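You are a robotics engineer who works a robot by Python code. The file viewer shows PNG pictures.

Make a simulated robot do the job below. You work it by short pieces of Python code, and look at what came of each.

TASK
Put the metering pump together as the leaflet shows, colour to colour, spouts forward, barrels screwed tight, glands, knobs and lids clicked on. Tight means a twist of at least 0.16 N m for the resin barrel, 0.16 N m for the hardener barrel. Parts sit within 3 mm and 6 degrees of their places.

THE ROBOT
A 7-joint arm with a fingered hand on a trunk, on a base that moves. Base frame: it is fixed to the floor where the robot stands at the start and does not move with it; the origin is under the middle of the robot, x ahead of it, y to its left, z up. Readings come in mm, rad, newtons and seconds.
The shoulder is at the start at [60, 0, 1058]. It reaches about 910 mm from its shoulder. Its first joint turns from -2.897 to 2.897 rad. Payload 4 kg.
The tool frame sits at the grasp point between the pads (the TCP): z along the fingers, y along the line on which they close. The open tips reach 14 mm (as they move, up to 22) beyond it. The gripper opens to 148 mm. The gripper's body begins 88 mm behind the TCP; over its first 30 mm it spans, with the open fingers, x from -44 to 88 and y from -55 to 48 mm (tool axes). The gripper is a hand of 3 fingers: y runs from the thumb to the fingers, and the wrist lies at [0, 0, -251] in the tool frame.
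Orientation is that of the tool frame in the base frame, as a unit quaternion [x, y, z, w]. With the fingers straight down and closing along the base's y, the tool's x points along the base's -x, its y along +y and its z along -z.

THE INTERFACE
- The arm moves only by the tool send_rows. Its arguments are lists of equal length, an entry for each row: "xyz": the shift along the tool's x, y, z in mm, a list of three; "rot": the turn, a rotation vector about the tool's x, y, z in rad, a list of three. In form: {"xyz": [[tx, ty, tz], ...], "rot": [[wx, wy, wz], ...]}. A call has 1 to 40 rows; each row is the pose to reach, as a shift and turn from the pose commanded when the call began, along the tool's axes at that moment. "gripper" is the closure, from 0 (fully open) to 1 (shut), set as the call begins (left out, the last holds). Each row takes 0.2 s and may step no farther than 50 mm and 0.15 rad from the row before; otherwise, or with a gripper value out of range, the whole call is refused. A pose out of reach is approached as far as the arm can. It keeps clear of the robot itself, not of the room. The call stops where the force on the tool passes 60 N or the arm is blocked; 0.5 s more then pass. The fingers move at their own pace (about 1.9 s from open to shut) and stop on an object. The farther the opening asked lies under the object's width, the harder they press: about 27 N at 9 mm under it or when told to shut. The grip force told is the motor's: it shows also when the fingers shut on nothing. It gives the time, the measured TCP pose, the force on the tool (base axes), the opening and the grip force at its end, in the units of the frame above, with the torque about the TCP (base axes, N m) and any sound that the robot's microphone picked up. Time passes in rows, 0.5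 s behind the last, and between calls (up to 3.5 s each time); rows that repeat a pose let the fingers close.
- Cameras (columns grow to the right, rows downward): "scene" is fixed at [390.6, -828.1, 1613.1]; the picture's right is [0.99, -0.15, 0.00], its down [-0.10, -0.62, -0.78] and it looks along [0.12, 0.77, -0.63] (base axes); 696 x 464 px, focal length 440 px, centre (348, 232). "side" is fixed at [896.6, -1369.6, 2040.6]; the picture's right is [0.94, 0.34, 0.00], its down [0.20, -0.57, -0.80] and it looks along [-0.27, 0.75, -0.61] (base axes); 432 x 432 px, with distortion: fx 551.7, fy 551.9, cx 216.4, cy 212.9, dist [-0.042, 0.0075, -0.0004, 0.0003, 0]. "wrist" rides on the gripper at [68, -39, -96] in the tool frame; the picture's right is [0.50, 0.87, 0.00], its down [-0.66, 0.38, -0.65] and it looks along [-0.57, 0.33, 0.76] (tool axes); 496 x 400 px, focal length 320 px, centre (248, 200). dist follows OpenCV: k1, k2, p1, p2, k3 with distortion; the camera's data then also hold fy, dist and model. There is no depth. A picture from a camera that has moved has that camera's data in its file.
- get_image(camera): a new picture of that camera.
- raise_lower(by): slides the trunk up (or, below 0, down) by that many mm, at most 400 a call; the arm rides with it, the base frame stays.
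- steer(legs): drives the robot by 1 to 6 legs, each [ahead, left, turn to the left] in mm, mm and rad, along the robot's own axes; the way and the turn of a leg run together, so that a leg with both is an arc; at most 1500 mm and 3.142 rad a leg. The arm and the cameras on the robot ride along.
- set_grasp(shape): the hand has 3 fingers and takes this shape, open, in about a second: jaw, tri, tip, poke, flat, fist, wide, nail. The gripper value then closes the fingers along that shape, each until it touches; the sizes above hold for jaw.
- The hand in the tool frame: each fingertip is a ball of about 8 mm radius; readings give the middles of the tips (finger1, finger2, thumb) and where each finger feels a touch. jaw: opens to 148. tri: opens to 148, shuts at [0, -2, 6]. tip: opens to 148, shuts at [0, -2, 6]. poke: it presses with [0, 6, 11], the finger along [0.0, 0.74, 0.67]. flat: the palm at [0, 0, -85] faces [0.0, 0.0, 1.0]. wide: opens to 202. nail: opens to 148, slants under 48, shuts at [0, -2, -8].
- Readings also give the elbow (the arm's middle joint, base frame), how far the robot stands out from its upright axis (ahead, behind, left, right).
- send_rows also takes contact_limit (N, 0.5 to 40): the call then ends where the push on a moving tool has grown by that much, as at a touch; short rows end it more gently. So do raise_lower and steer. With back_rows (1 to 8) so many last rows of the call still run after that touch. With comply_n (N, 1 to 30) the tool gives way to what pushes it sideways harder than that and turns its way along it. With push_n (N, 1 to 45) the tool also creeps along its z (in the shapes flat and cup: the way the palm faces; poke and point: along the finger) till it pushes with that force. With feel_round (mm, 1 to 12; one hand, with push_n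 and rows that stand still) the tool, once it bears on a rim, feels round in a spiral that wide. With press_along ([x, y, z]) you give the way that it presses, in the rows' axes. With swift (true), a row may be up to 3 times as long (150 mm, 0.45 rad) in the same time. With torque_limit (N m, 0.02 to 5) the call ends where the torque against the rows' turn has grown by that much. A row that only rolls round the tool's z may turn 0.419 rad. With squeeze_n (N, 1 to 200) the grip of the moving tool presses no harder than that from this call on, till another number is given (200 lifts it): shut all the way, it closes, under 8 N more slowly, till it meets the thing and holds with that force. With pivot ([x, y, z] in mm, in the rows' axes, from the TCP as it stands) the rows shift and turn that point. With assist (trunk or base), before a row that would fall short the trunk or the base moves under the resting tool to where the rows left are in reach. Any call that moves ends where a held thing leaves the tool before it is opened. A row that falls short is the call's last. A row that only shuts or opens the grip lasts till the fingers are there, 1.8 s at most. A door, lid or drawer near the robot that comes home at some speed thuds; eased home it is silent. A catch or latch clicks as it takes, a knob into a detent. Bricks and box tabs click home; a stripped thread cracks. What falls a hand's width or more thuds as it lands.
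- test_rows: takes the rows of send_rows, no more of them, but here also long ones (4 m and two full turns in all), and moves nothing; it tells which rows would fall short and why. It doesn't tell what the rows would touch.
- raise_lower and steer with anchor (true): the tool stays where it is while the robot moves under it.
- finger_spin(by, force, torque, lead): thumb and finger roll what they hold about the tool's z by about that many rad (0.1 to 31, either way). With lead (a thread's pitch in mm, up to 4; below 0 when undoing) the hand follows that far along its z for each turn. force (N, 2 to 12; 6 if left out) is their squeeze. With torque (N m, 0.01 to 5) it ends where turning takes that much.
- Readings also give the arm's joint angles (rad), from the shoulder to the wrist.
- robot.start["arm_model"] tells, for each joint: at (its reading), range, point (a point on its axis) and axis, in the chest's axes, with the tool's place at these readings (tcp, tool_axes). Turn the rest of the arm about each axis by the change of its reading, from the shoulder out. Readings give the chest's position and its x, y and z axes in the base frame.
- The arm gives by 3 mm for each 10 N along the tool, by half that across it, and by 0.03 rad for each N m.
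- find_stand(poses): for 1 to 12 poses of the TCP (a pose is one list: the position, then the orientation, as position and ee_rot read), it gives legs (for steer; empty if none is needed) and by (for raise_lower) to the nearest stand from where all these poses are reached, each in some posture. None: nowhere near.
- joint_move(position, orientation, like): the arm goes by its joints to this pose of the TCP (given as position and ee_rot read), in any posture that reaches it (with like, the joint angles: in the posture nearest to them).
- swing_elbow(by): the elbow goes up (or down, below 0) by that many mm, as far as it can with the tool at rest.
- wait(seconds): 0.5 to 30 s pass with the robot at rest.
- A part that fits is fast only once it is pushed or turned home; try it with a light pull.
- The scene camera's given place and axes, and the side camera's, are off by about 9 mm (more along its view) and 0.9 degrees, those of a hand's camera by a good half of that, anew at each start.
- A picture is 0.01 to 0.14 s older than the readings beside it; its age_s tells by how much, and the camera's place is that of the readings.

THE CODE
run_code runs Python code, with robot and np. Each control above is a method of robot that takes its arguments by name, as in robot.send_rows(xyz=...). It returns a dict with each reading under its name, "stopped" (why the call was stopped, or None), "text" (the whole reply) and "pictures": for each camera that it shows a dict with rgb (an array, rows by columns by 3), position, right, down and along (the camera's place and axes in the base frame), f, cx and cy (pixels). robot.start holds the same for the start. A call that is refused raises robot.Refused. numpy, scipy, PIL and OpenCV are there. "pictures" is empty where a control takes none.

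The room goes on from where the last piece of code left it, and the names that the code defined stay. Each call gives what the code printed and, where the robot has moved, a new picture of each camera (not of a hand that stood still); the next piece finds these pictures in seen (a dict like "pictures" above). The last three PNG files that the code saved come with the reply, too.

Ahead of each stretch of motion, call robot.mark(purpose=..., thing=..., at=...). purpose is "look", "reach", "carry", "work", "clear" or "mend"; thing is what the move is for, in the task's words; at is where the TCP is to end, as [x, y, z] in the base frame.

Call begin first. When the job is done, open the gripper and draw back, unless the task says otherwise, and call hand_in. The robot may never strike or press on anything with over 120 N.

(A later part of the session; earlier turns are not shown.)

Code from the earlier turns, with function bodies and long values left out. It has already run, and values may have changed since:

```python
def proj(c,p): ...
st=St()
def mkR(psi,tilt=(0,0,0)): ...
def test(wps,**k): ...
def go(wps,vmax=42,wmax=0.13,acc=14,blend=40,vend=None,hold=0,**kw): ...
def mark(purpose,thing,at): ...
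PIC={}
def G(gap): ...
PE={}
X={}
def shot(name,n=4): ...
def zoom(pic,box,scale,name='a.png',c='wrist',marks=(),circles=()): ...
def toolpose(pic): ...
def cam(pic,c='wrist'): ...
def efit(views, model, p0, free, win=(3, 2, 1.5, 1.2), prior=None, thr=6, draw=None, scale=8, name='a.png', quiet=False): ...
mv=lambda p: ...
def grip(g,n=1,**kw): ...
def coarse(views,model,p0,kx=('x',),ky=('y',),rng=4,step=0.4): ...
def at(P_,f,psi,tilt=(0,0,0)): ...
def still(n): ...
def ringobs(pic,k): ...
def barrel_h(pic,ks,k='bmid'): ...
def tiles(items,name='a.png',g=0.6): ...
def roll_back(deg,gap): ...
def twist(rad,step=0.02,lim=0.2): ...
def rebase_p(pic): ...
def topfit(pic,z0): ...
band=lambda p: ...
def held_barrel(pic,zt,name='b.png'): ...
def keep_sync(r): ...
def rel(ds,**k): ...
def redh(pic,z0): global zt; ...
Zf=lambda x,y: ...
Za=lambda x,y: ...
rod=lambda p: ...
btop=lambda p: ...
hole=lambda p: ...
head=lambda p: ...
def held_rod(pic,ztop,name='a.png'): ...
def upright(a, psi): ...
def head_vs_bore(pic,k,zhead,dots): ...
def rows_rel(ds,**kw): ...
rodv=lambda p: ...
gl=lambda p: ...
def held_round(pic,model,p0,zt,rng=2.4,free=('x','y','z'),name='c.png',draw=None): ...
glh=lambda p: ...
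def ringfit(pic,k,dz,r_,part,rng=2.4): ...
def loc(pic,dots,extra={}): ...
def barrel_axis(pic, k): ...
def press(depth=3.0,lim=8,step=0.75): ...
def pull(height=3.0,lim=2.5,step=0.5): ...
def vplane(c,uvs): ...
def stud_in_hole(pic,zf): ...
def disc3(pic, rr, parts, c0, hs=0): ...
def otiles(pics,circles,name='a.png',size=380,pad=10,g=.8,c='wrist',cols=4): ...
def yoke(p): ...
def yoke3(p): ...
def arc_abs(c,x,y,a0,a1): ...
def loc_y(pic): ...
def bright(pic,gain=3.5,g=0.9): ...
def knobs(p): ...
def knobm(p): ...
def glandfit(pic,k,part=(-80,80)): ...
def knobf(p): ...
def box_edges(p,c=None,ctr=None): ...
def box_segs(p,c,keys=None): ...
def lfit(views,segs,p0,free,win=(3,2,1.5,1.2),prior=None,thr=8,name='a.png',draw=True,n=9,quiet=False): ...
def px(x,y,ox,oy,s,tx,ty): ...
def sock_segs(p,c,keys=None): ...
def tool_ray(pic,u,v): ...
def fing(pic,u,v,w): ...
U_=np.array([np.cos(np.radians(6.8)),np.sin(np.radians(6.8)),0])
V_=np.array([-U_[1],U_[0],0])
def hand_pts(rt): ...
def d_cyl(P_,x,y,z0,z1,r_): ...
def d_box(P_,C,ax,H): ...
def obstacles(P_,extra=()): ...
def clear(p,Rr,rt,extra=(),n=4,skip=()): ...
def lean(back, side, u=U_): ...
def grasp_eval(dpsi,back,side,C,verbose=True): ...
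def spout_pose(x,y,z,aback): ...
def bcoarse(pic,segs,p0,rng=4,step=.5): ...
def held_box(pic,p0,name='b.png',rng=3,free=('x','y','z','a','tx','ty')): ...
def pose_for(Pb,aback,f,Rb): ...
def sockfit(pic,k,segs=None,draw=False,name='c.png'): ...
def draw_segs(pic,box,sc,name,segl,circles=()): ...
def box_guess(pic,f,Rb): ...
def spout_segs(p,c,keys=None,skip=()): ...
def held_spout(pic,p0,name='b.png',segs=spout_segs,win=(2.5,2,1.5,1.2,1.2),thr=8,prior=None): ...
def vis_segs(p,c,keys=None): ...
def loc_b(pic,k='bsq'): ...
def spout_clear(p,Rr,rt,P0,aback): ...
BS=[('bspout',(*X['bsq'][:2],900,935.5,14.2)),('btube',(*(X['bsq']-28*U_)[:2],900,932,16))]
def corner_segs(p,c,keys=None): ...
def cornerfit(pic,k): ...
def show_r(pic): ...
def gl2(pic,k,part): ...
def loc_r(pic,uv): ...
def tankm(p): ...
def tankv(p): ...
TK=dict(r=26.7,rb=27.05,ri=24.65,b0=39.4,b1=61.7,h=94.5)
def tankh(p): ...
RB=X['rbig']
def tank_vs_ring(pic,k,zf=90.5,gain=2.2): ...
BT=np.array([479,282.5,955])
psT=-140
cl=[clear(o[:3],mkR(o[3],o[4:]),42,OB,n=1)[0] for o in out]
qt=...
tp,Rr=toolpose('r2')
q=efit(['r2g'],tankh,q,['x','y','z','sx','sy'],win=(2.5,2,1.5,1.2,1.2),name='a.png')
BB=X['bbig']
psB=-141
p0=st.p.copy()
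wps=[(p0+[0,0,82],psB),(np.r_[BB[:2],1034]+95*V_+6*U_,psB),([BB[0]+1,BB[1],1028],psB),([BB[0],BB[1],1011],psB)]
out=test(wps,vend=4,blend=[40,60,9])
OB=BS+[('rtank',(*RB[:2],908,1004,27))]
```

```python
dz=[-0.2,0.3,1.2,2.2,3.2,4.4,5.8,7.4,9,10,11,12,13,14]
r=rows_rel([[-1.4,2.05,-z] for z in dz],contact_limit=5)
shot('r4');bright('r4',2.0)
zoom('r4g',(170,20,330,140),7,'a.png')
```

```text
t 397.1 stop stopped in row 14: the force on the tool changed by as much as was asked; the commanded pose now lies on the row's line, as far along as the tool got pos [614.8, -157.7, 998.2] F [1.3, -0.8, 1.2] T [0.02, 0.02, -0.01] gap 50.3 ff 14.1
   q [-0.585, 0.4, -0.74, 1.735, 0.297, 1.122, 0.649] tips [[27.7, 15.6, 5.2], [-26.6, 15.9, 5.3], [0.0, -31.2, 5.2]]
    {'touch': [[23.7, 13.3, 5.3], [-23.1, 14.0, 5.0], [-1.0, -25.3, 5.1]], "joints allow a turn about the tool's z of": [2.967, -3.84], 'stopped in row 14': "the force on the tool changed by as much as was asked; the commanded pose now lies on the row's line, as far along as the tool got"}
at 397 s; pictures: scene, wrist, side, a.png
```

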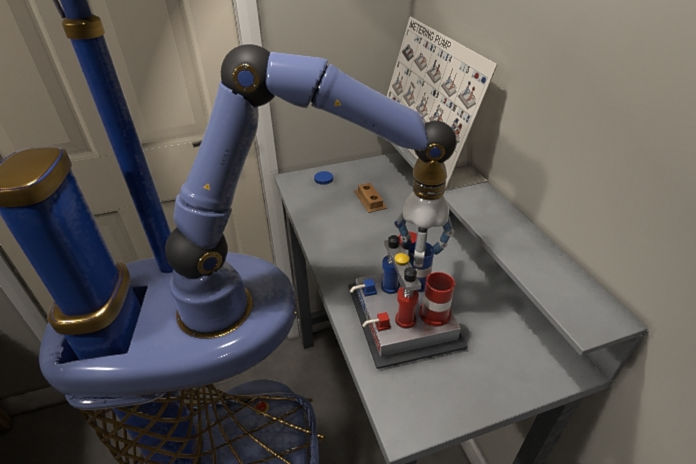

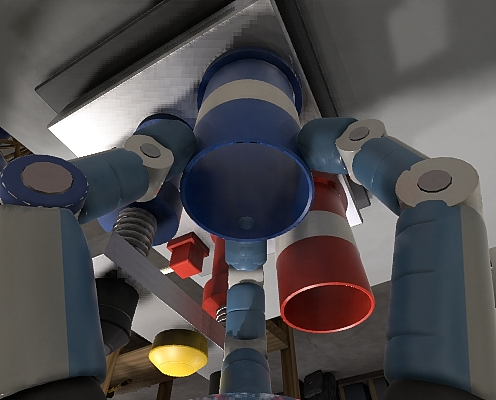

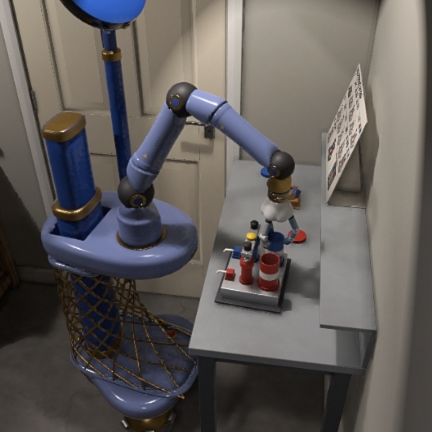

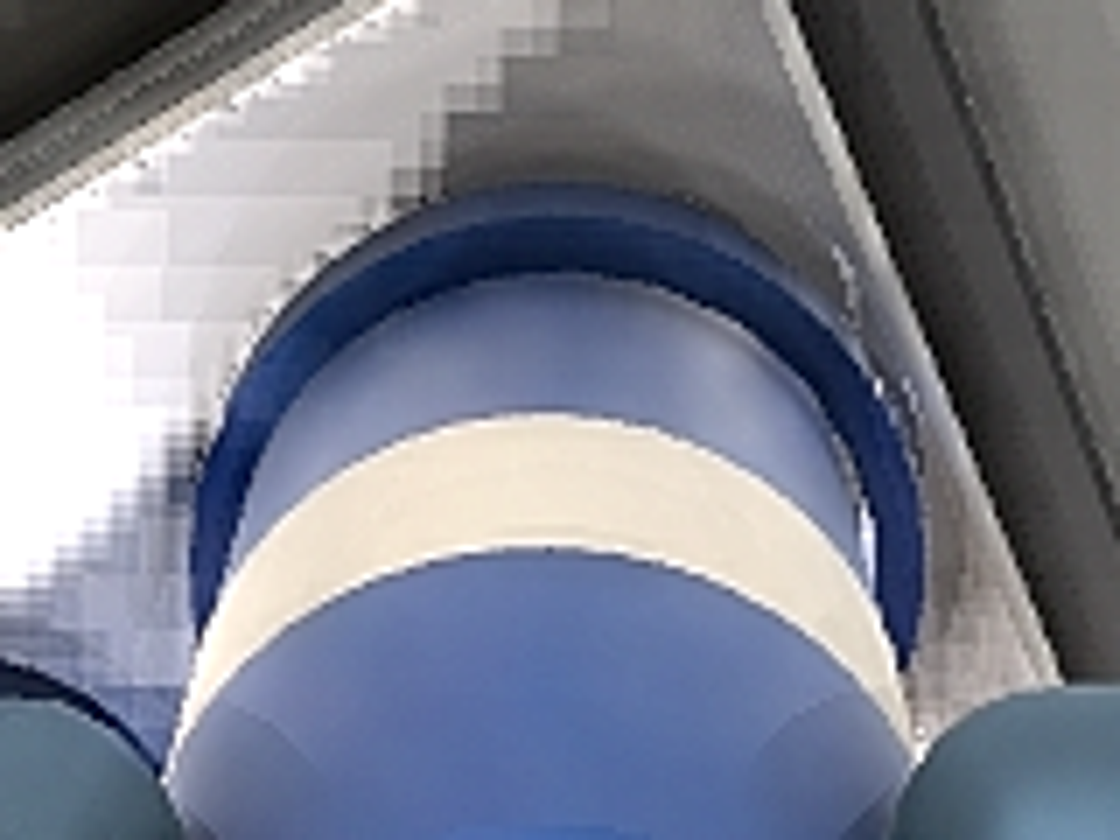

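```python
mark('clear','blue tank',st.p+[0,0,30])
r=grip(G(68))
shot('r5');bright('r5',1.5)
X['bbigT']=np.r_[X['bbig'][:2],917.2]
def rim(p): return [(p['x'],p['y'],p['z'],24.65,(-55,55)),(p['x'],p['y'],p['z'],26.7,(95,265))]
for k in ('bbig','rbig'):
    q=coarse(['r5g'],rim,dict(x=X[k][0],y=X[k][1],z=1003.4),rng=3.2);q=efit(['r5g'],rim,q,['x','y','z'],win=(2,1.5,1.2),draw=False);print(k,X[k])
RL=np.array([645.9,32.0]);psL=-84;p0=st.p.copy()
OB=BS+[('rtank',(*RB[:2],908,1004,27)),('btank',(*BB[:2],908,1004,27)),('rack',(586,205,860,895,32))]
mark('reach','red lid',[RL[0],RL[1],875])
st.tilt=np.zeros(3);st.R=mkR(st.psi,st.tilt)
wps=[(p0+[0,0,42],st.psi),(p0+[2,80,45],st.psi+10),([RL[0]-16,RL[1]-6,990],psL),([RL[0],RL[1],905],psL)]
out=test(wps,vend=6,acc=12,blend=[18,40,45])
for o in out: print(o[:4].round(0),clear(o[:3],mkR(o[3],o[4:]),42,OB,n=2))
print(clear([*RL,875],mkR(psL),46,OB))
```

```text
t 398.4 stop None pos [614.6, -157.6, 997.7] F [0.6, 0.3, 0.0] T [0.01, -0.06, -0.03] gap 68.3 ff 0.0
   q [-0.585, 0.401, -0.74, 1.737, 0.297, 1.122, 0.649] tips [[36.2, 20.8, 5.4], [-35.9, 20.9, 4.6], [-0.4, -42.3, 5.6]]
    {'mean force': [0.34, -0.14, 1.0], "joints allow a turn about the tool's z of": [2.967, -3.84]}
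{'x': 615.61, 'y': -156.16, 'z': 1002.94} n 34 med 0.22
bbig [ 617.66 -157.04  908.85]
{'x': 627.81, 'y': -257.57, 'z': 1000.7} n 36 med 0.23
rbig [ 629.05 -252.05  908.91]
15 every row is in reach
fingertips at the last pose, as now bent (base frame): [[665.0, 72.0, 898.0], [672.0, 1.0, 899.0], [606.0, 30.0, 898.0]]
[ 615. -158. 1009. -141.] [(4.1, 'btank', 'f1'), (7.9, 'button', 'f2')]
[ 615. -156. 1031. -141.] [(9.7, 'button', 'f2'), (13.8, 'yoke', 'f2')]
[ 616. -127. 1041. -137.] [(24.3, 'btank', 'f2'), (25.2, 'button', 'f2')]
[ 617.  -89. 1041. -132.] [(24.4, 'btank', 'f2'), (32.3, 'bknob', 'f2')]
[ 619.  -64. 1036. -125.] [(28.4, 'btank', 'f2'), (45.0, 'yoke', 'f2')]
[ 620.  -49. 1028. -118.] [(31.9, 'btank', 'f2'), (52.0, 'shelf', 'f1')]
[ 622.  -34. 1021. -111.] [(38.7, 'btank', 'f2'), (46.3, 'shelf', 'f1')]
[ 624.  -19. 1013. -104.] [(41.9, 'shelf', 'f1'), (51.8, 'btank', 'f2')]
[ 626.   -3. 1005.  -97.] [(39.0, 'shelf', 'f1'), (68.5, 'btank', 'f2')]
[628.  12. 997. -91.] [(37.7, 'shelf', 'f1'), (87.2, 'btank', 'f2')]
[633.  25. 972. -85.] [(31.8, 'shelf', 'f1'), (98.7, 'bench', 'f1')]
[639.  29. 944. -84.] [(25.5, 'shelf', 'f1'), (70.9, 'bench', 'f1')]
[642.  31. 923. -84.] [(25.4, 'shelf', 'f1'), (50.3, 'bench', 'f1')]
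[645.  32. 910. -84.] [(23.7, 'shelf', 'palm'), (37.4, 'bench', 'f1')]
[646.  32. 905. -84.] [(22.6, 'shelf', 'palm'), (32.0, 'bench', 'f1')]
[(2.0, 'bench', 'f1'), (25.1, 'shelf', 'palm'), (79.9, 'block', 'f2'), (93.3, 'rack', 'cam')]
at 398 s; pictures: scene, wrist, side
```

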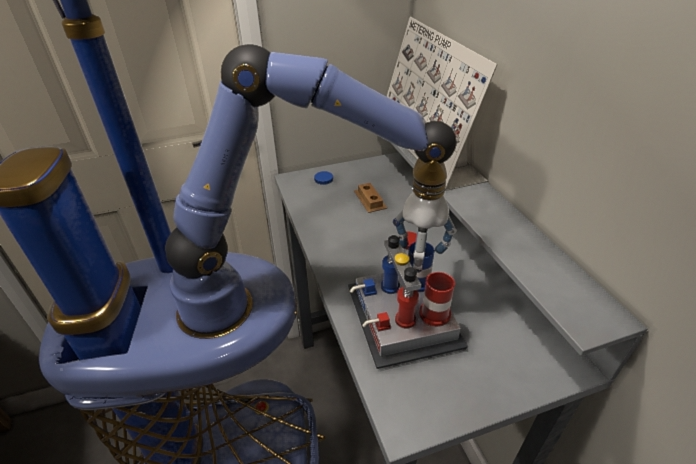

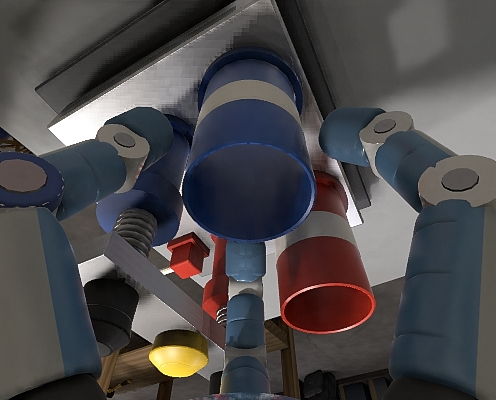

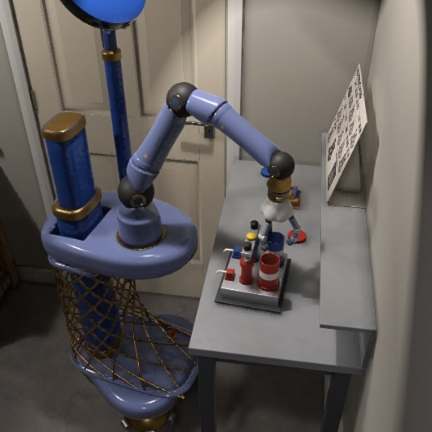

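```python
r=go(wps,vend=6,acc=12,blend=[18,40,45])
shot('s2')
zoom('s2',(140,50,360,240),5,'a.png',circles=[(*RL,871.4,29),(*RL,860,29)])
print(toolpose('s2')[0])
```

```text
t 401.9 stop None pos [646.8, 33.9, 903.2] F [0.8, 0.6, 0.7] T [0.0, -0.01, -0.02] gap 67.1 ff 0.2
   q [-0.658, 0.658, -0.403, 1.559, 0.3, 0.988, 0.065] tips [[36.2, 20.8, 5.4], [-35.3, 20.9, 6.3], [-0.4, -42.3, 5.6]]
    {"joints allow a turn about the tool's z of": [3.491, -4.014]}
[647.89  34.72 904.08]
at 402 s; pictures: scene, wrist, side, a.png
```

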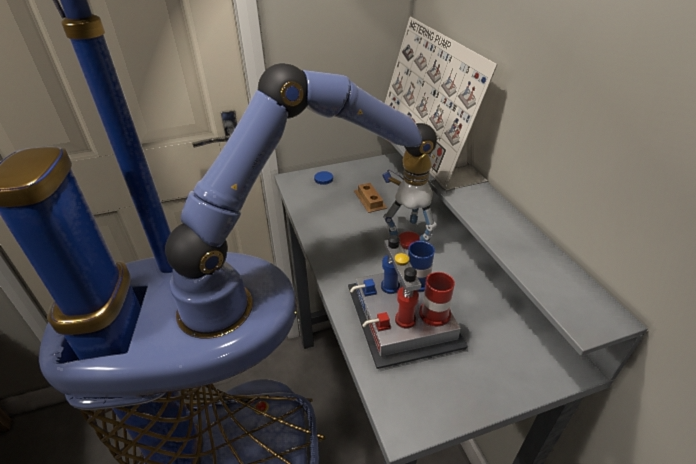

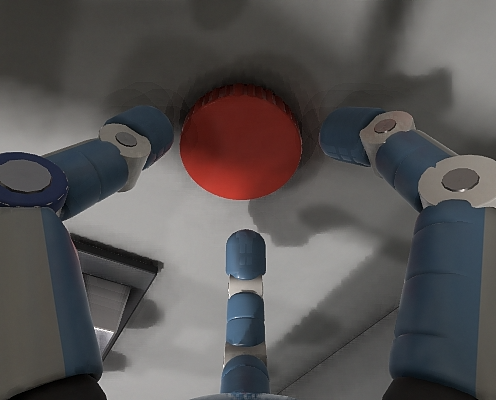

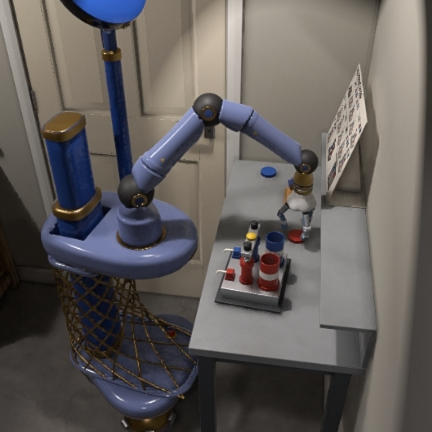

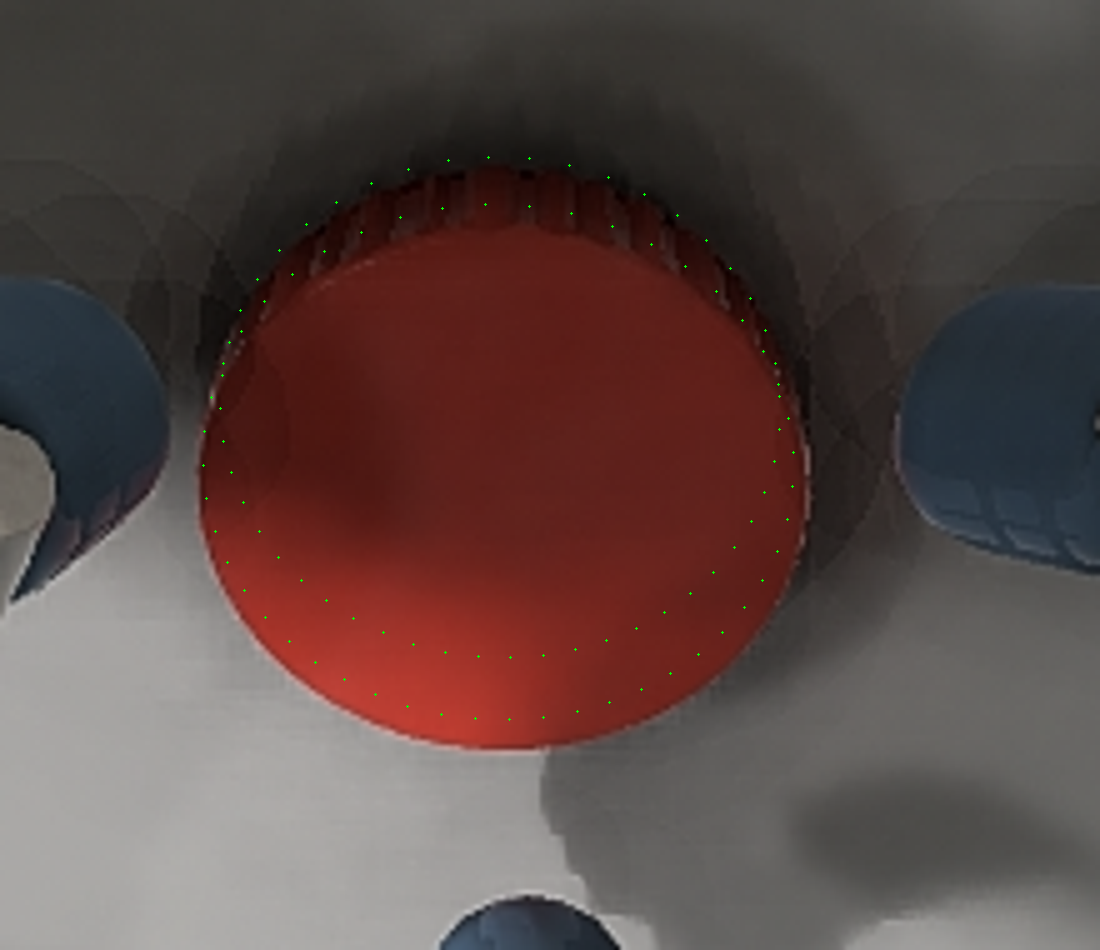

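```python
bright('s2',2.0)
def lidm(p): return [(p['x'],p['y'],p['z']+p['h'],p['r'],(85,275)),(p['x'],p['y'],p['z']+p['h'],p['r']-p['c'],(-50,50)),(p['x'],p['y'],p['z'],p['r'],(-60,60))]
q=coarse(['s2g'],lidm,dict(x=647,y=31,z=860.3,h=14,r=30,c=0.3),rng=3.2)
ql=efit(['s2g'],lidm,q,['x','y','h','r','c'],win=(2.5,2,1.5,1.2),name='a.png',prior={'c':.3})
L=[]
for n,P_ in PIC.items():
    if n.endswith('g') or 'wrist' not in P_: continue
    c=cam(n);p=np.r_[RL,868];dd=(p-c['position'])@c['along']
    if dd>0:
        u_=proj(c,p)
        if 35<u_[0]<461 and 35<u_[1]<365: L.append((round(dd),n,n in PE,u_.round(0).tolist()))
print(sorted(L)[:20])
def lidv(p): return [(p['x'],p['y'],860+p['h'],p['r'],'all'),(p['x'],p['y'],860,p['r'],(-70,70))]
qv=efit(['o4','o5','o9','m1'],lidv,dict(x=646.5,y=31.5,h=14,r=30),['x','y','h','r'],win=(2.5,2,1.5,1.2),name='b.png')
```

```text
{'x': 647.53, 'y': 30.58, 'h': 12.5, 'r': 30.01, 'c': 0.29} n 56 med 0.18
[(161, 's2', False, [240.0, 145.0]), (184, 'a3', True, [294.0, 262.0]), (185, 'a4', True, [296.0, 263.0]), (212, 'h2', False, [249.0, 309.0]), (234, 'a2', True, [283.0, 189.0]), (234, 'h1', False, [247.0, 274.0]), (237, 'e2', False, [227.0, 237.0]), (243, 'n2', False, [386.0, 338.0]), (251, 'm2', False, [363.0, 340.0]), (263, 'n1', False, [375.0, 310.0]), (264, 'e1', False, [231.0, 207.0]), (269, 'm1', False, [355.0, 311.0]), (289, 'd12', True, [50.0, 228.0]), (291, 'd11', True, [52.0, 226.0]), (295, 'd9', True, [55.0, 221.0]), (304, 'd13', True, [413.0, 248.0]), (319, 'o2', False, [240.0, 328.0]), (319, 'o3', False, [240.0, 327.0]), (322, 'g4', False, [424.0, 200.0]), (325, 'j4', False, [422.0, 195.0])]
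{'x': 646.2, 'y': 30.45, 'h': 13.24, 'r': 29.62} n 247 med 0.32
at 402 s; pictures: a.png
```

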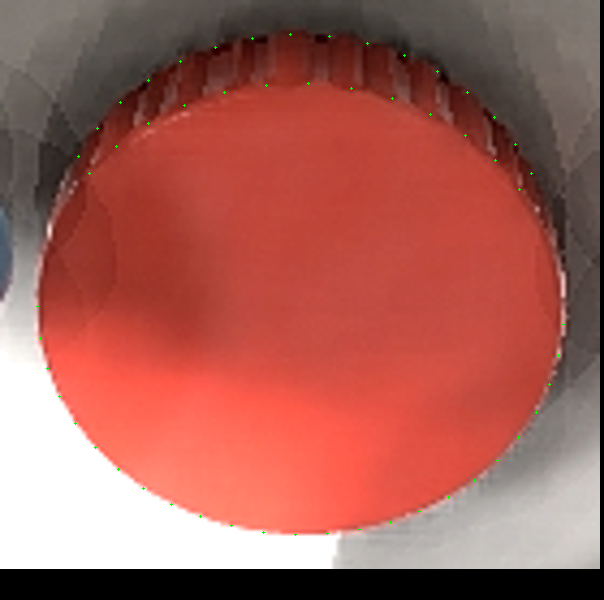

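```python
rebase_p('s2')
r=go([([ql['x'],ql['y'],875.6],)],acc=6,vend=2.5,gripper=G(76))
r=grip(G(45),squeeze_n=18)
shot('s3');bright('s3',2.0)
LD=dict(r=30.0,h=12.6,c=0.3)
def lidh(p):
    x,y,z=p['x'],p['y'],p['z']
    return [(x,y,z+p['h'],p['r'],(75,160)),(x,y,z+p['h'],p['r'],(200,285)),(x,y,z+p['h'],p['r']-p['c'],(-45,45)),(x,y,z,p['r'],(-42,42))]
t,fl=held_round('s3g',lidh,LD,-14.5)
```

```text
t 403.1 stop None pos [646.8, 30.0, 876.2] F [-0.1, 0.1, 0.8] T [-0.02, -0.02, 0.0] gap 74.8 ff 0.0
   q [-0.641, 0.695, -0.386, 1.59, 0.316, 0.922, 0.042] tips [[40.2, 23.6, 6.8], [-39.0, 22.9, 6.2], [-0.8, -44.4, 6.3]]
    {'touch': [None, [-40.3, 23.1, 14.8], None], "joints allow a turn about the tool's z of": [3.491, -4.014]}
t 404.3 stop None pos [646.3, 28.8, 875.8] F [-0.4, 0.3, 0.5] T [0.03, -0.01, -0.01] gap 52.5 ff 17.9
   q [-0.641, 0.695, -0.386, 1.59, 0.318, 0.92, 0.042] tips [[30.1, 17.7, 4.9], [-29.4, 18.7, 5.3], [-0.3, -33.1, 6.2]]
    {'mean force': [0.11, -0.05, 0.63], 'touch': [[26.8, 16.3, 5.7], [-24.5, 15.7, 5.3], [0.1, -27.5, 5.5]], "joints allow a turn about the tool's z of": [3.491, -4.014]}
s3g held top in tool [ 0.6   1.8  14.51] world [648.79  30.51 861.32]
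at 404 s; pictures: scene, wrist, side, c.png
```

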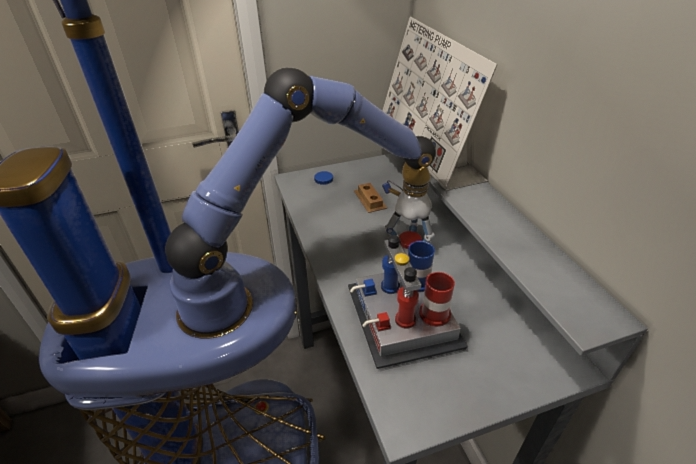

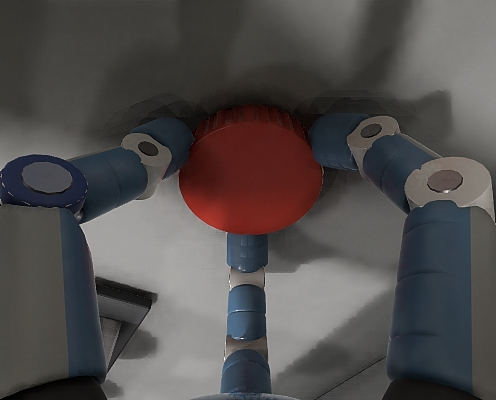

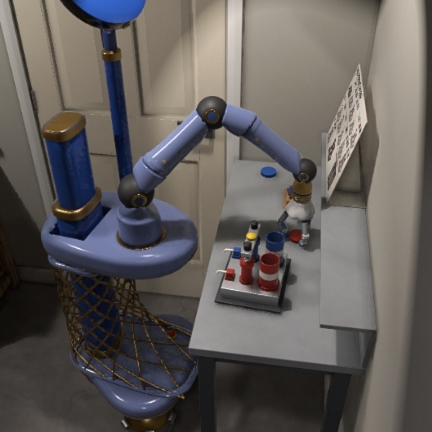

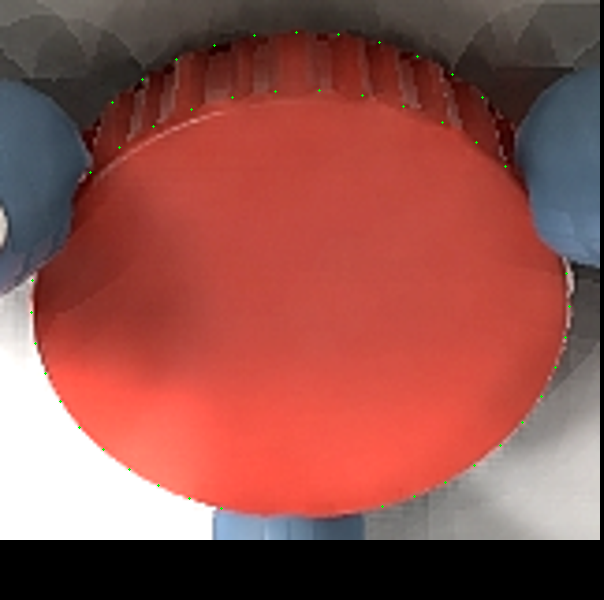

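```python
rebase_p('s3'); st.p=(st.p+np.array(st.last['position']))/2
p0=st.p.copy();psR=-146
hov=at([RB[0],RB[1],1003.5+6],fl,psR)
mark('carry','red lid',hov[0]-[0,0,14])
wps=[(p0+[-6,-2,50],st.psi),([628,-10,1040],-104),(np.r_[BB[:2],1056]+10*U_,-138),(hov[0]+[2,4,22],psR),hov]
out=test(wps,vend=4,blend=[25,50,40,14])
cl=[]
for o in out:
    c_=clear(o[:3],mkR(o[3],o[4:]),34.5,OB,n=2,skip=('bench',));cl.append(c_[0][0]);print(o[:4].round(0),c_)
for z in (1018,1008): print(clear([*hov[0][:2],z],mkR(psR),34.5,OB[:2],n=2),clear([*hov[0][:2],z],mkR(psR),44,OB[:2],n=2))
```

```text
15 every row is in reach
fingertips at the last pose, as now bent (base frame): [[663.0, -248.0, 1018.0], [613.0, -281.0, 1018.0], [609.0, -223.0, 1017.0]]
[645.  29. 889. -84.] [(24.0, 'shelf', 'palm'), (82.9, 'block', 'f2')]
[642.  27. 915. -84.] [(27.3, 'shelf', 'palm'), (85.2, 'block', 'f2')]
[638.  18. 953. -89.] [(27.5, 'shelf', 'f1'), (88.5, 'block', 'f2')]
[634.   6. 990. -95.] [(34.0, 'shelf', 'f1'), (83.8, 'btank', 'f2')]
[ 630.  -10. 1023. -102.] [(45.8, 'shelf', 'f1'), (71.5, 'btank', 'f2')]
[ 628.  -33. 1040. -109.] [(58.8, 'btank', 'f2'), (58.8, 'shelf', 'f1')]
[ 628.  -62. 1046. -116.] [(42.6, 'btank', 'f2'), (65.0, 'shelf', 'f1')]
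[ 628.  -92. 1049. -123.] [(32.3, 'btank', 'f2'), (53.0, 'bknob', 'f2')]
[ 628. -122. 1052. -130.] [(35.3, 'btank', 'f2'), (44.4, 'bknob', 'f2')]
[ 628. -157. 1054. -137.] [(34.7, 'button', 'f2'), (36.6, 'yoke', 'th')]
[ 628. -196. 1052. -142.] [(23.6, 'bknob', 'th'), (27.2, 'rknob', 'f2')]
[ 629. -227. 1048. -144.] [(23.7, 'rknob', 'f2'), (25.8, 'button', 'th')]
[ 629. -247. 1040. -146.] [(17.8, 'button', 'th'), (23.0, 'rtank', 'f2')]
[ 628. -250. 1028. -146.] [(11.8, 'rtank', 'f2'), (14.6, 'button', 'th')]
[ 628. -251. 1024. -146.] [(8.2, 'rtank', 'f1'), (13.7, 'button', 'th')]
[(13.0, 'button', 'th'), (14.9, 'yoke', 'th')] [(10.5, 'button', 'th'), (10.6, 'yoke', 'th')]
[(11.9, 'button', 'th'), (13.6, 'yoke', 'th')] [(9.8, 'yoke', 'th'), (10.0, 'button', 'th')]
at 404 s; pictures: scene, wrist, side
```

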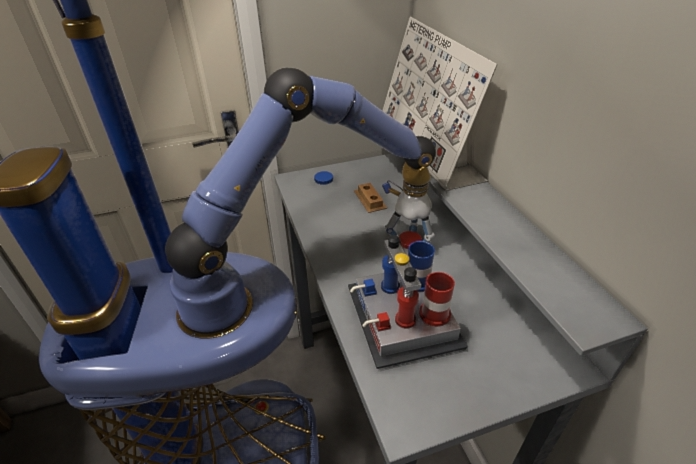

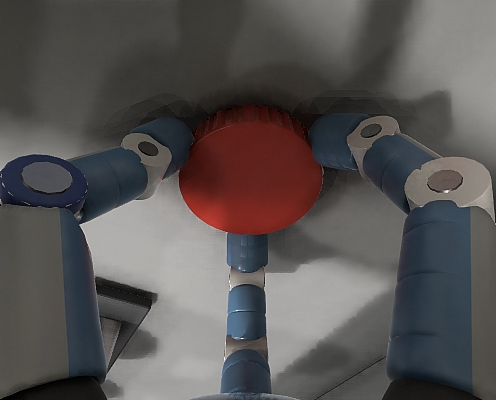

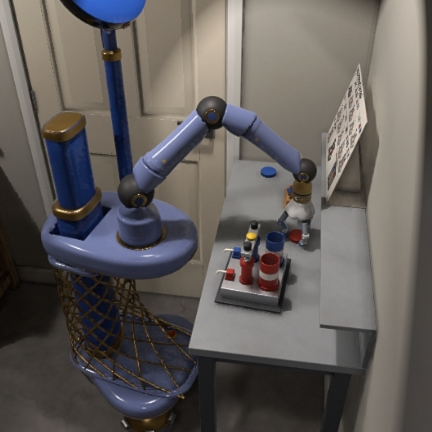

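```python
hov=at([RB[0],RB[1],1003.5+12],fl,psR)
wps=[(p0+[-6,-2,50],st.psi),([628,-10,1040],-104),(np.r_[BB[:2],1056]+10*U_,-138),(hov[0]+[2,4,18],psR),hov]
r=go(wps,vend=4,blend=[25,50,40,12])
shot('s4');bright('s4',1.6)
zoom('s4g',(160,20,340,250),5,'a.png',circles=[(*RB[:2],1003.5,26.7),(*RB[:2],908.9+61.7,27.05),(*RB[:2],908.9+39.4,27.05),(*RB[:2],917.2,31.6)])
t,f_=held_round('s4g',lidh,LD,-14.5)
```

```text
t 407.8 stop None pos [627.6, -250.0, 1030.0] F [0.4, 1.0, 0.2] T [0.03, 0.04, 0.0] gap 52.5 ff 18.2
   q [-0.361, 0.438, -0.763, 1.587, 0.316, 1.248, 0.525] tips [[30.1, 17.7, 4.9], [-29.4, 18.7, 5.3], [-0.3, -33.1, 6.2]]
    {'touch': [[26.4, 15.5, 5.2], [-24.3, 15.0, 4.3], [0.3, -28.2, 5.5]], "joints allow a turn about the tool's z of": [3.142, -3.84]}
s4g held top in tool [ 0.98  1.6  14.07] world [ 630.4  -249.68 1016.53]
at 408 s; pictures: scene, wrist, side, a.png, c.png
```

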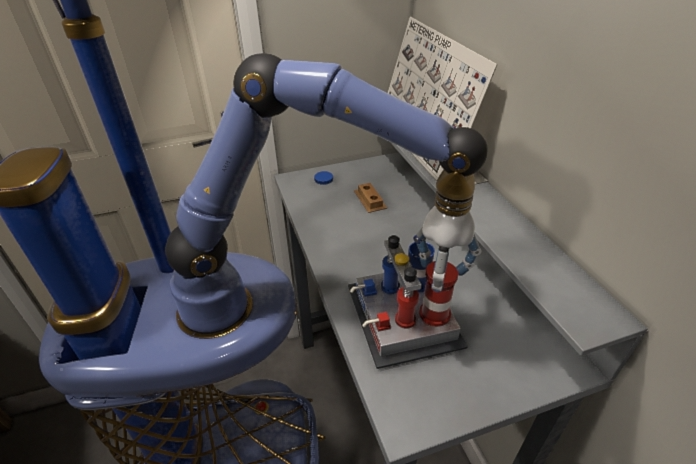

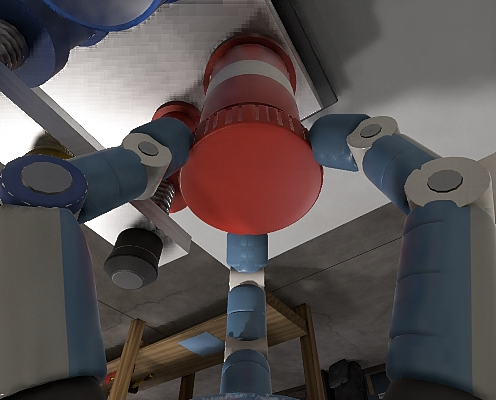

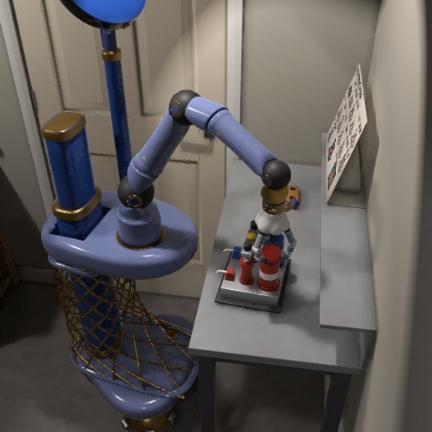

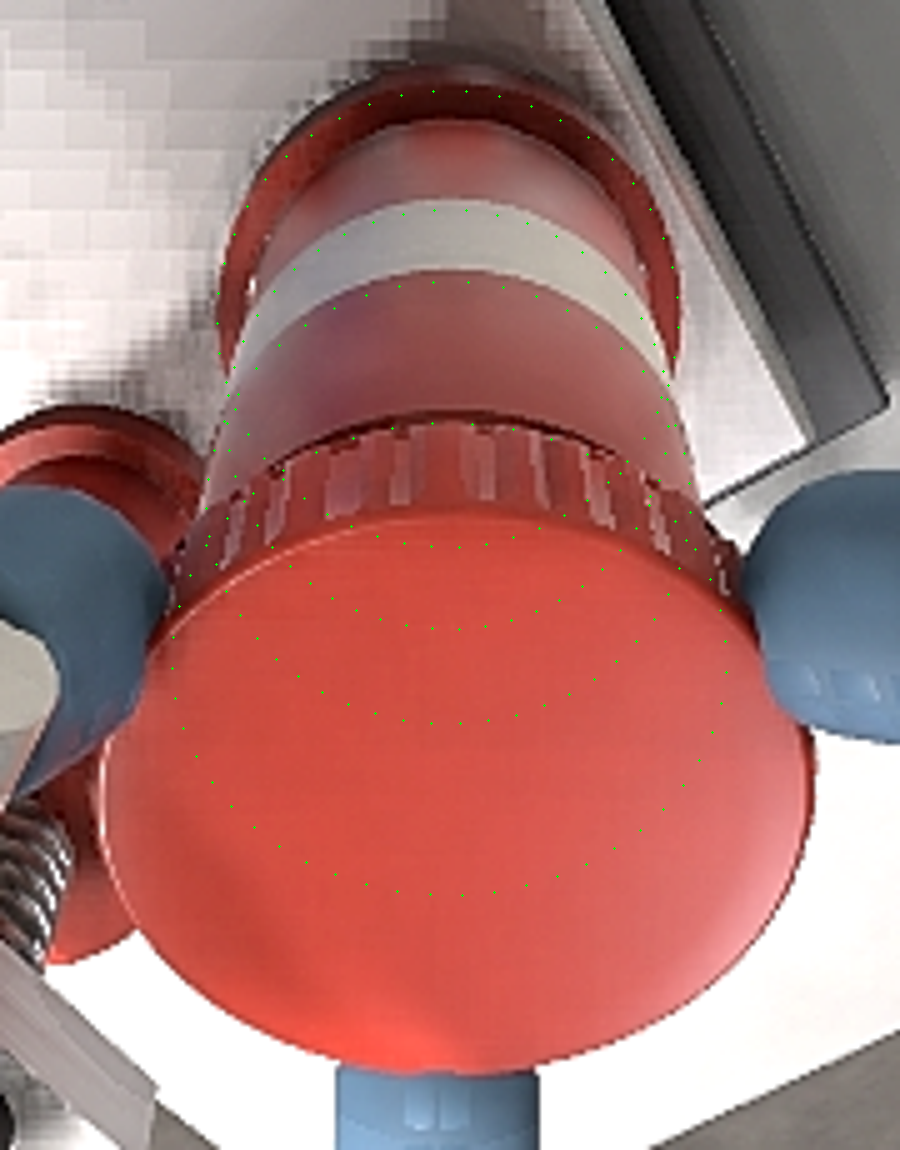

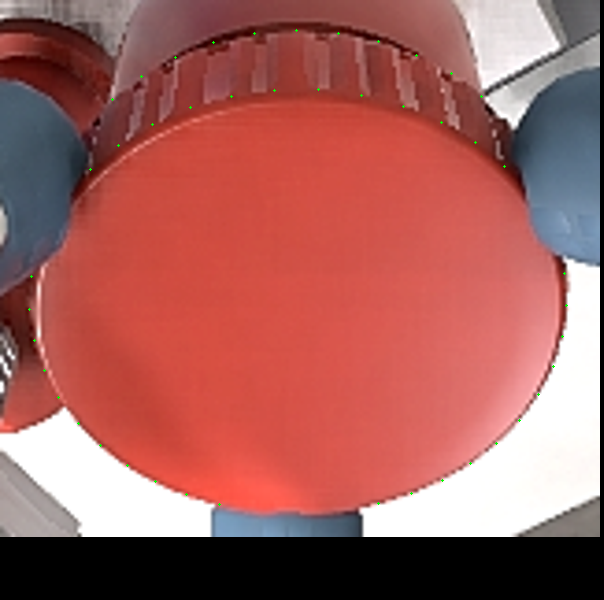

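```python
def tanks(p):
    x,y,z=p['x'],p['y'],p['z']
    return [(x,y,z+8.3,31.6,(45,95)),(x,y,z+8.3,31.6,(-95,-45)),(x,y,z+8.3,27.25,(-55,55)),(x,y,z+p['b0'],p['rb'],(-68,68)),(x,y,z+p['b1'],p['rb'],(-68,68)),(x,y,z+p['h'],p['r'],(-30,30))]
def lid_vs_tank(pic,k,t):
    q=coarse([pic+'g'],tanks,dict(TK,x=X[k][0],y=X[k][1],z=908.9),rng=3.6)
    qa=efit([pic+'g'],tanks,q,['x','y','z'],win=(2,1.5,1.2,1.2),name='b.png',prior={'z':1.0})
    print('lid',t,'move',qa['x']-t[0],qa['y']-t[1],'gap',t[2]-qa['z']-94.5);return qa
qa=lid_vs_tank('s4','rbig',t)
# calibration of the same fit on the seated blue tank, whose rim is fully seen
q=coarse(['r5g'],tanks,dict(TK,x=BB[0],y=BB[1],z=908.9),rng=3.6);qb=efit(['r5g'],lambda p:tanks(p)[:5],q,['x','y','z'],win=(2,1.5,1.2,1.2),draw=False,prior={'z':1.0})
qc=efit(['r5g'],lambda p:[(p['x'],p['y'],p['z'],24.65,(-55,55)),(p['x'],p['y'],p['z'],26.7,(75,285))],dict(x=qb['x'],y=qb['y'],z=qb['z']+94.5),['x','y','z'],win=(2,1.5,1.2),name='c.png')
```

```text
{'x': 629.82, 'y': -250.81, 'z': 909.58} n 70 med 0.2
lid [ 630.4  -249.68 1016.53] move -0.5853534234412336 -1.1274063427218834 gap 12.452013157598003
{'x': 616.89, 'y': -156.51, 'z': 909.04} n 60 med 0.19
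{'x': 617.49, 'y': -154.64, 'z': 1006.17} n 37 med 0.23
at 408 s; pictures: b.png, c.png
```

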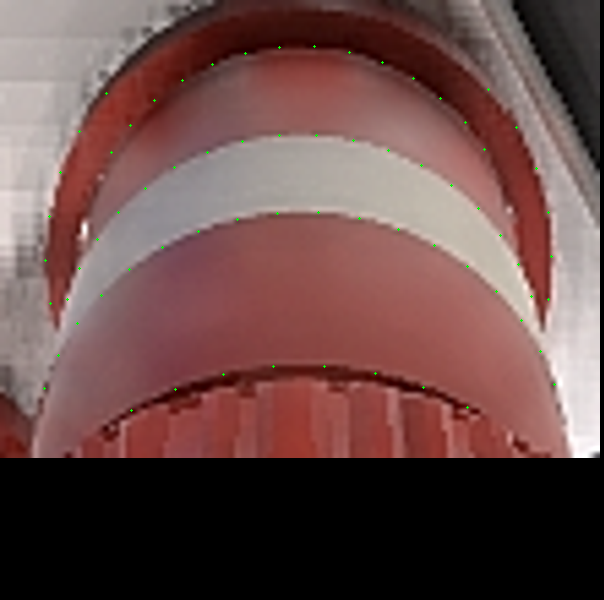

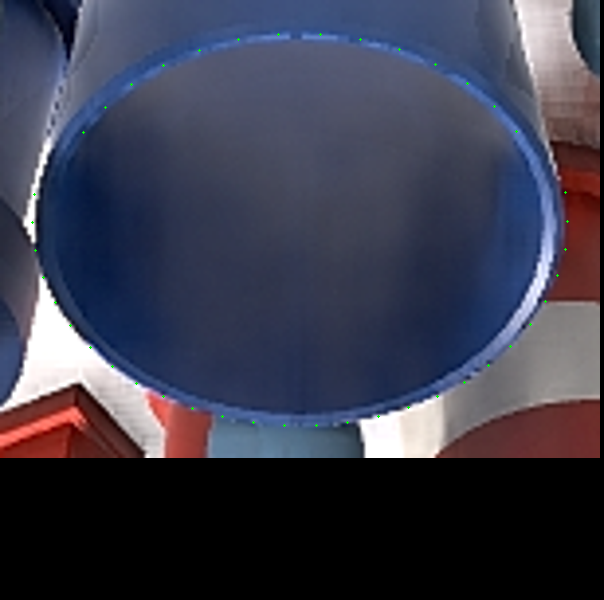

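```python
dz=[2,5,8,10.5,12,13.2,14.4,15.6,17,18.5,20,21,22,23,24]
z0=st.last['position'][2]
r=rows_rel([[-0.5,-1.0,-z] for z in dz],contact_limit=4)
print('went',z0-r['position'][2])
shot('s5');bright('s5',1.6)
zoom('s5g',(160,20,340,250),5,'a.png')
t,f_=held_round('s5g',lidh,LD,-14.2)
def tanks5(p): return tanks(p)[:5]
def lid_vs_tank5(pic,k,t):
    q=coarse([pic+'g'],tanks5,dict(TK,x=X[k][0],y=X[k][1],z=908.9),rng=3.6)
    qa=efit([pic+'g'],tanks5,q,['x','y','z'],win=(2,1.5,1.2,1.2),draw=False,prior={'z':1.0})
    print('lid',t,'move',qa['x']-t[0],qa['y']-t[1],'gap',t[2]-qa['z']-94.5);return qa
qa=lid_vs_tank5('s5','rbig',t)
```

```text
t 411.6 stop stopped in row 15: the force on the tool changed by as much as was asked; the commanded pose now lies on the row's line, as far along as the tool got pos [626.9, -251.2, 1007.6] F [0.3, 0.4, 2.9] T [-0.04, -0.02, -0.01] gap 52.9 ff 18.3
   q [-0.374, 0.468, -0.778, 1.63, 0.349, 1.189, 0.496] tips [[30.1, 17.7, 4.9], [-29.2, 17.0, 4.4], [-0.3, -33.1, 6.2]]
    {'touch': [[27.2, 16.3, 5.4], [-24.4, 13.4, 5.1], [0.0, -27.9, 5.7]], "joints allow a turn about the tool's z of": [2.967, -3.84], 'stopped in row 15': "the force on the tool changed by as much as was asked; the commanded pose now lies on the row's line, as far along as the tool got"}
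went 22.399999999999977
s5g held top in tool [ 0.69  1.75 13.96] world [ 630.19 -251.89  993.71]
{'x': 630.1, 'y': -251.38, 'z': 908.93} n 63 med 0.24
lid [ 630.19 -251.89  993.71] move -0.08741028961787833 0.5119017015431098 gap -9.719785928245528
at 412 s; pictures: scene, wrist, side, a.png, c.png
```

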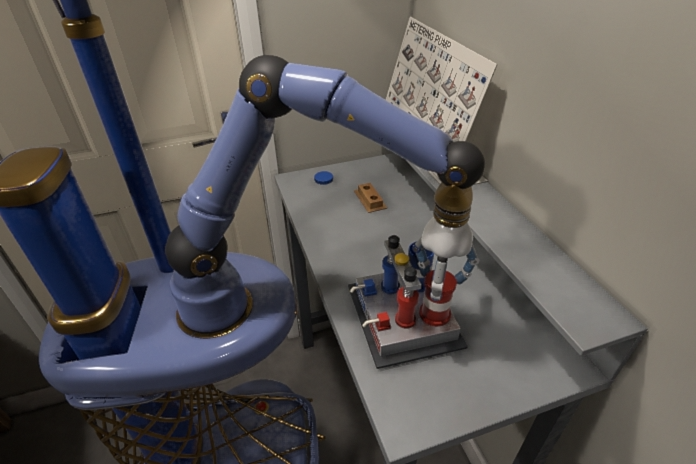

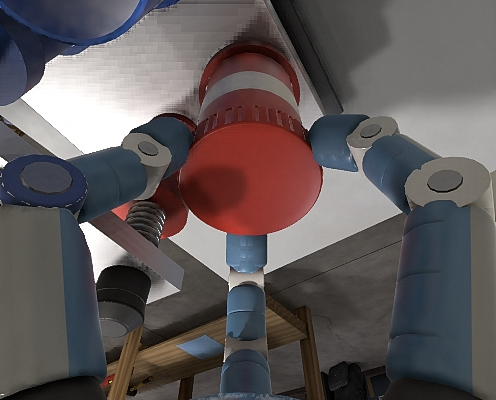

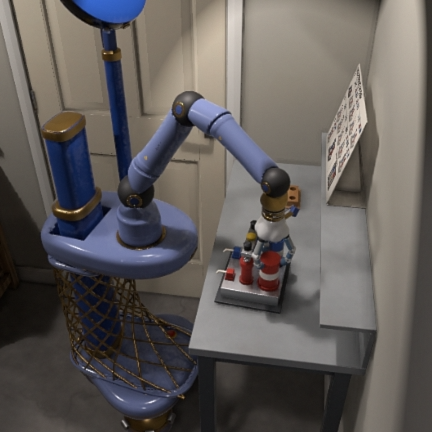

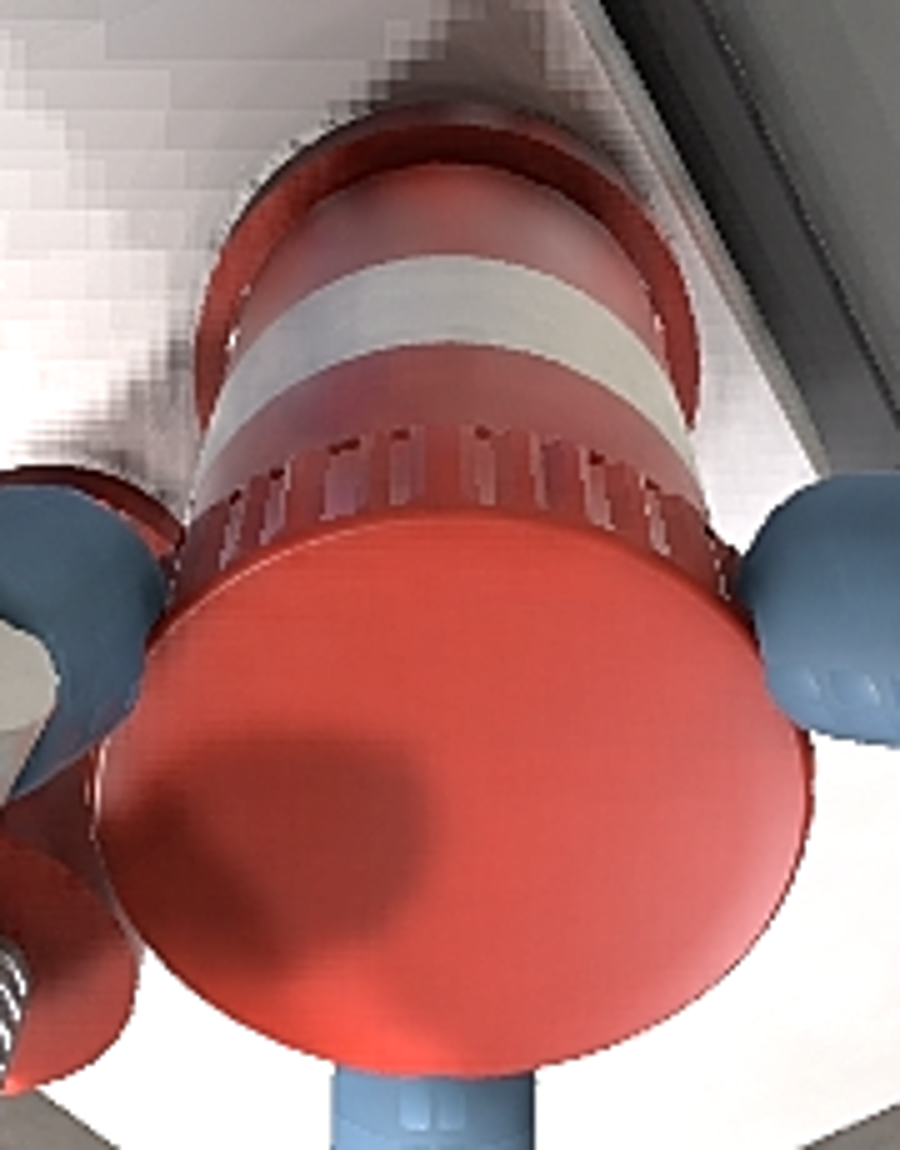

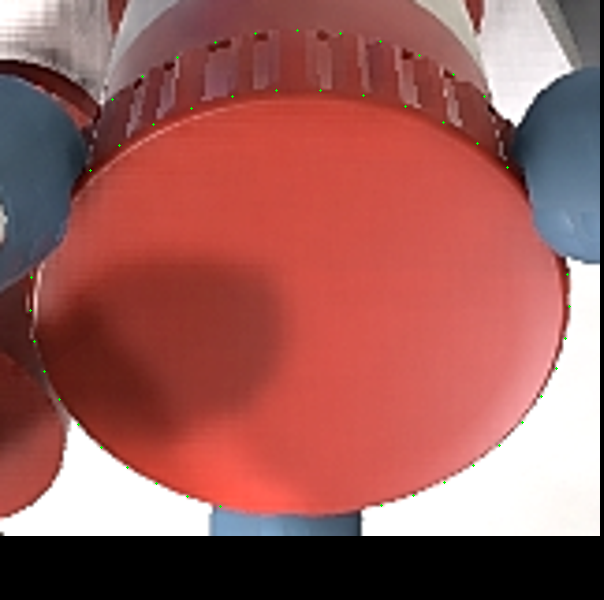

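```python
mark('work','red lid',st.p+[0,0,-1])
r=press(5,8,0.7)
shot('s6');bright('s6',1.6)
t,f_=held_round('s6g',lidh,LD,-14.0)
qa=lid_vs_tank5('s6','rbig',t)
```

```text
t 413.7 stop stopped in row 8: the force on the tool changed by as much as was asked; the commanded pose now lies on the row's line, as far along as the tool got pos [626.1, -251.5, 1007.3] F [-0.6, -0.2, 3.6] T [-0.01, -0.05, 0.04] gap 52.6 ff 17.9
   q [-0.374, 0.466, -0.778, 1.634, 0.347, 1.187, 0.499] tips [[30.1, 17.7, 4.9], [-29.2, 17.0, 4.4], [-0.3, -33.1, 6.2]]
    {'touch': [[26.8, 15.3, 5.2], [-24.3, 13.5, 6.3], [0.4, -27.8, 4.5]], "joints allow a turn about the tool's z of": [2.967, -3.84], 'stopped in row 8': "the force on the tool changed by as much as was asked; the commanded pose now lies on the row's line, as far along as the tool got"}
  press went 0.3
s6g held top in tool [-0.47  2.18 14.82] world [ 628.58 -253.79  992.07]
{'x': 629.77, 'y': -252.12, 'z': 908.85} n 59 med 0.19
lid [ 628.58 -253.79  992.07] move 1.1949012028231891 1.66573787084414 gap -11.281178631012267
at 414 s; pictures: scene, wrist, side, c.png
```

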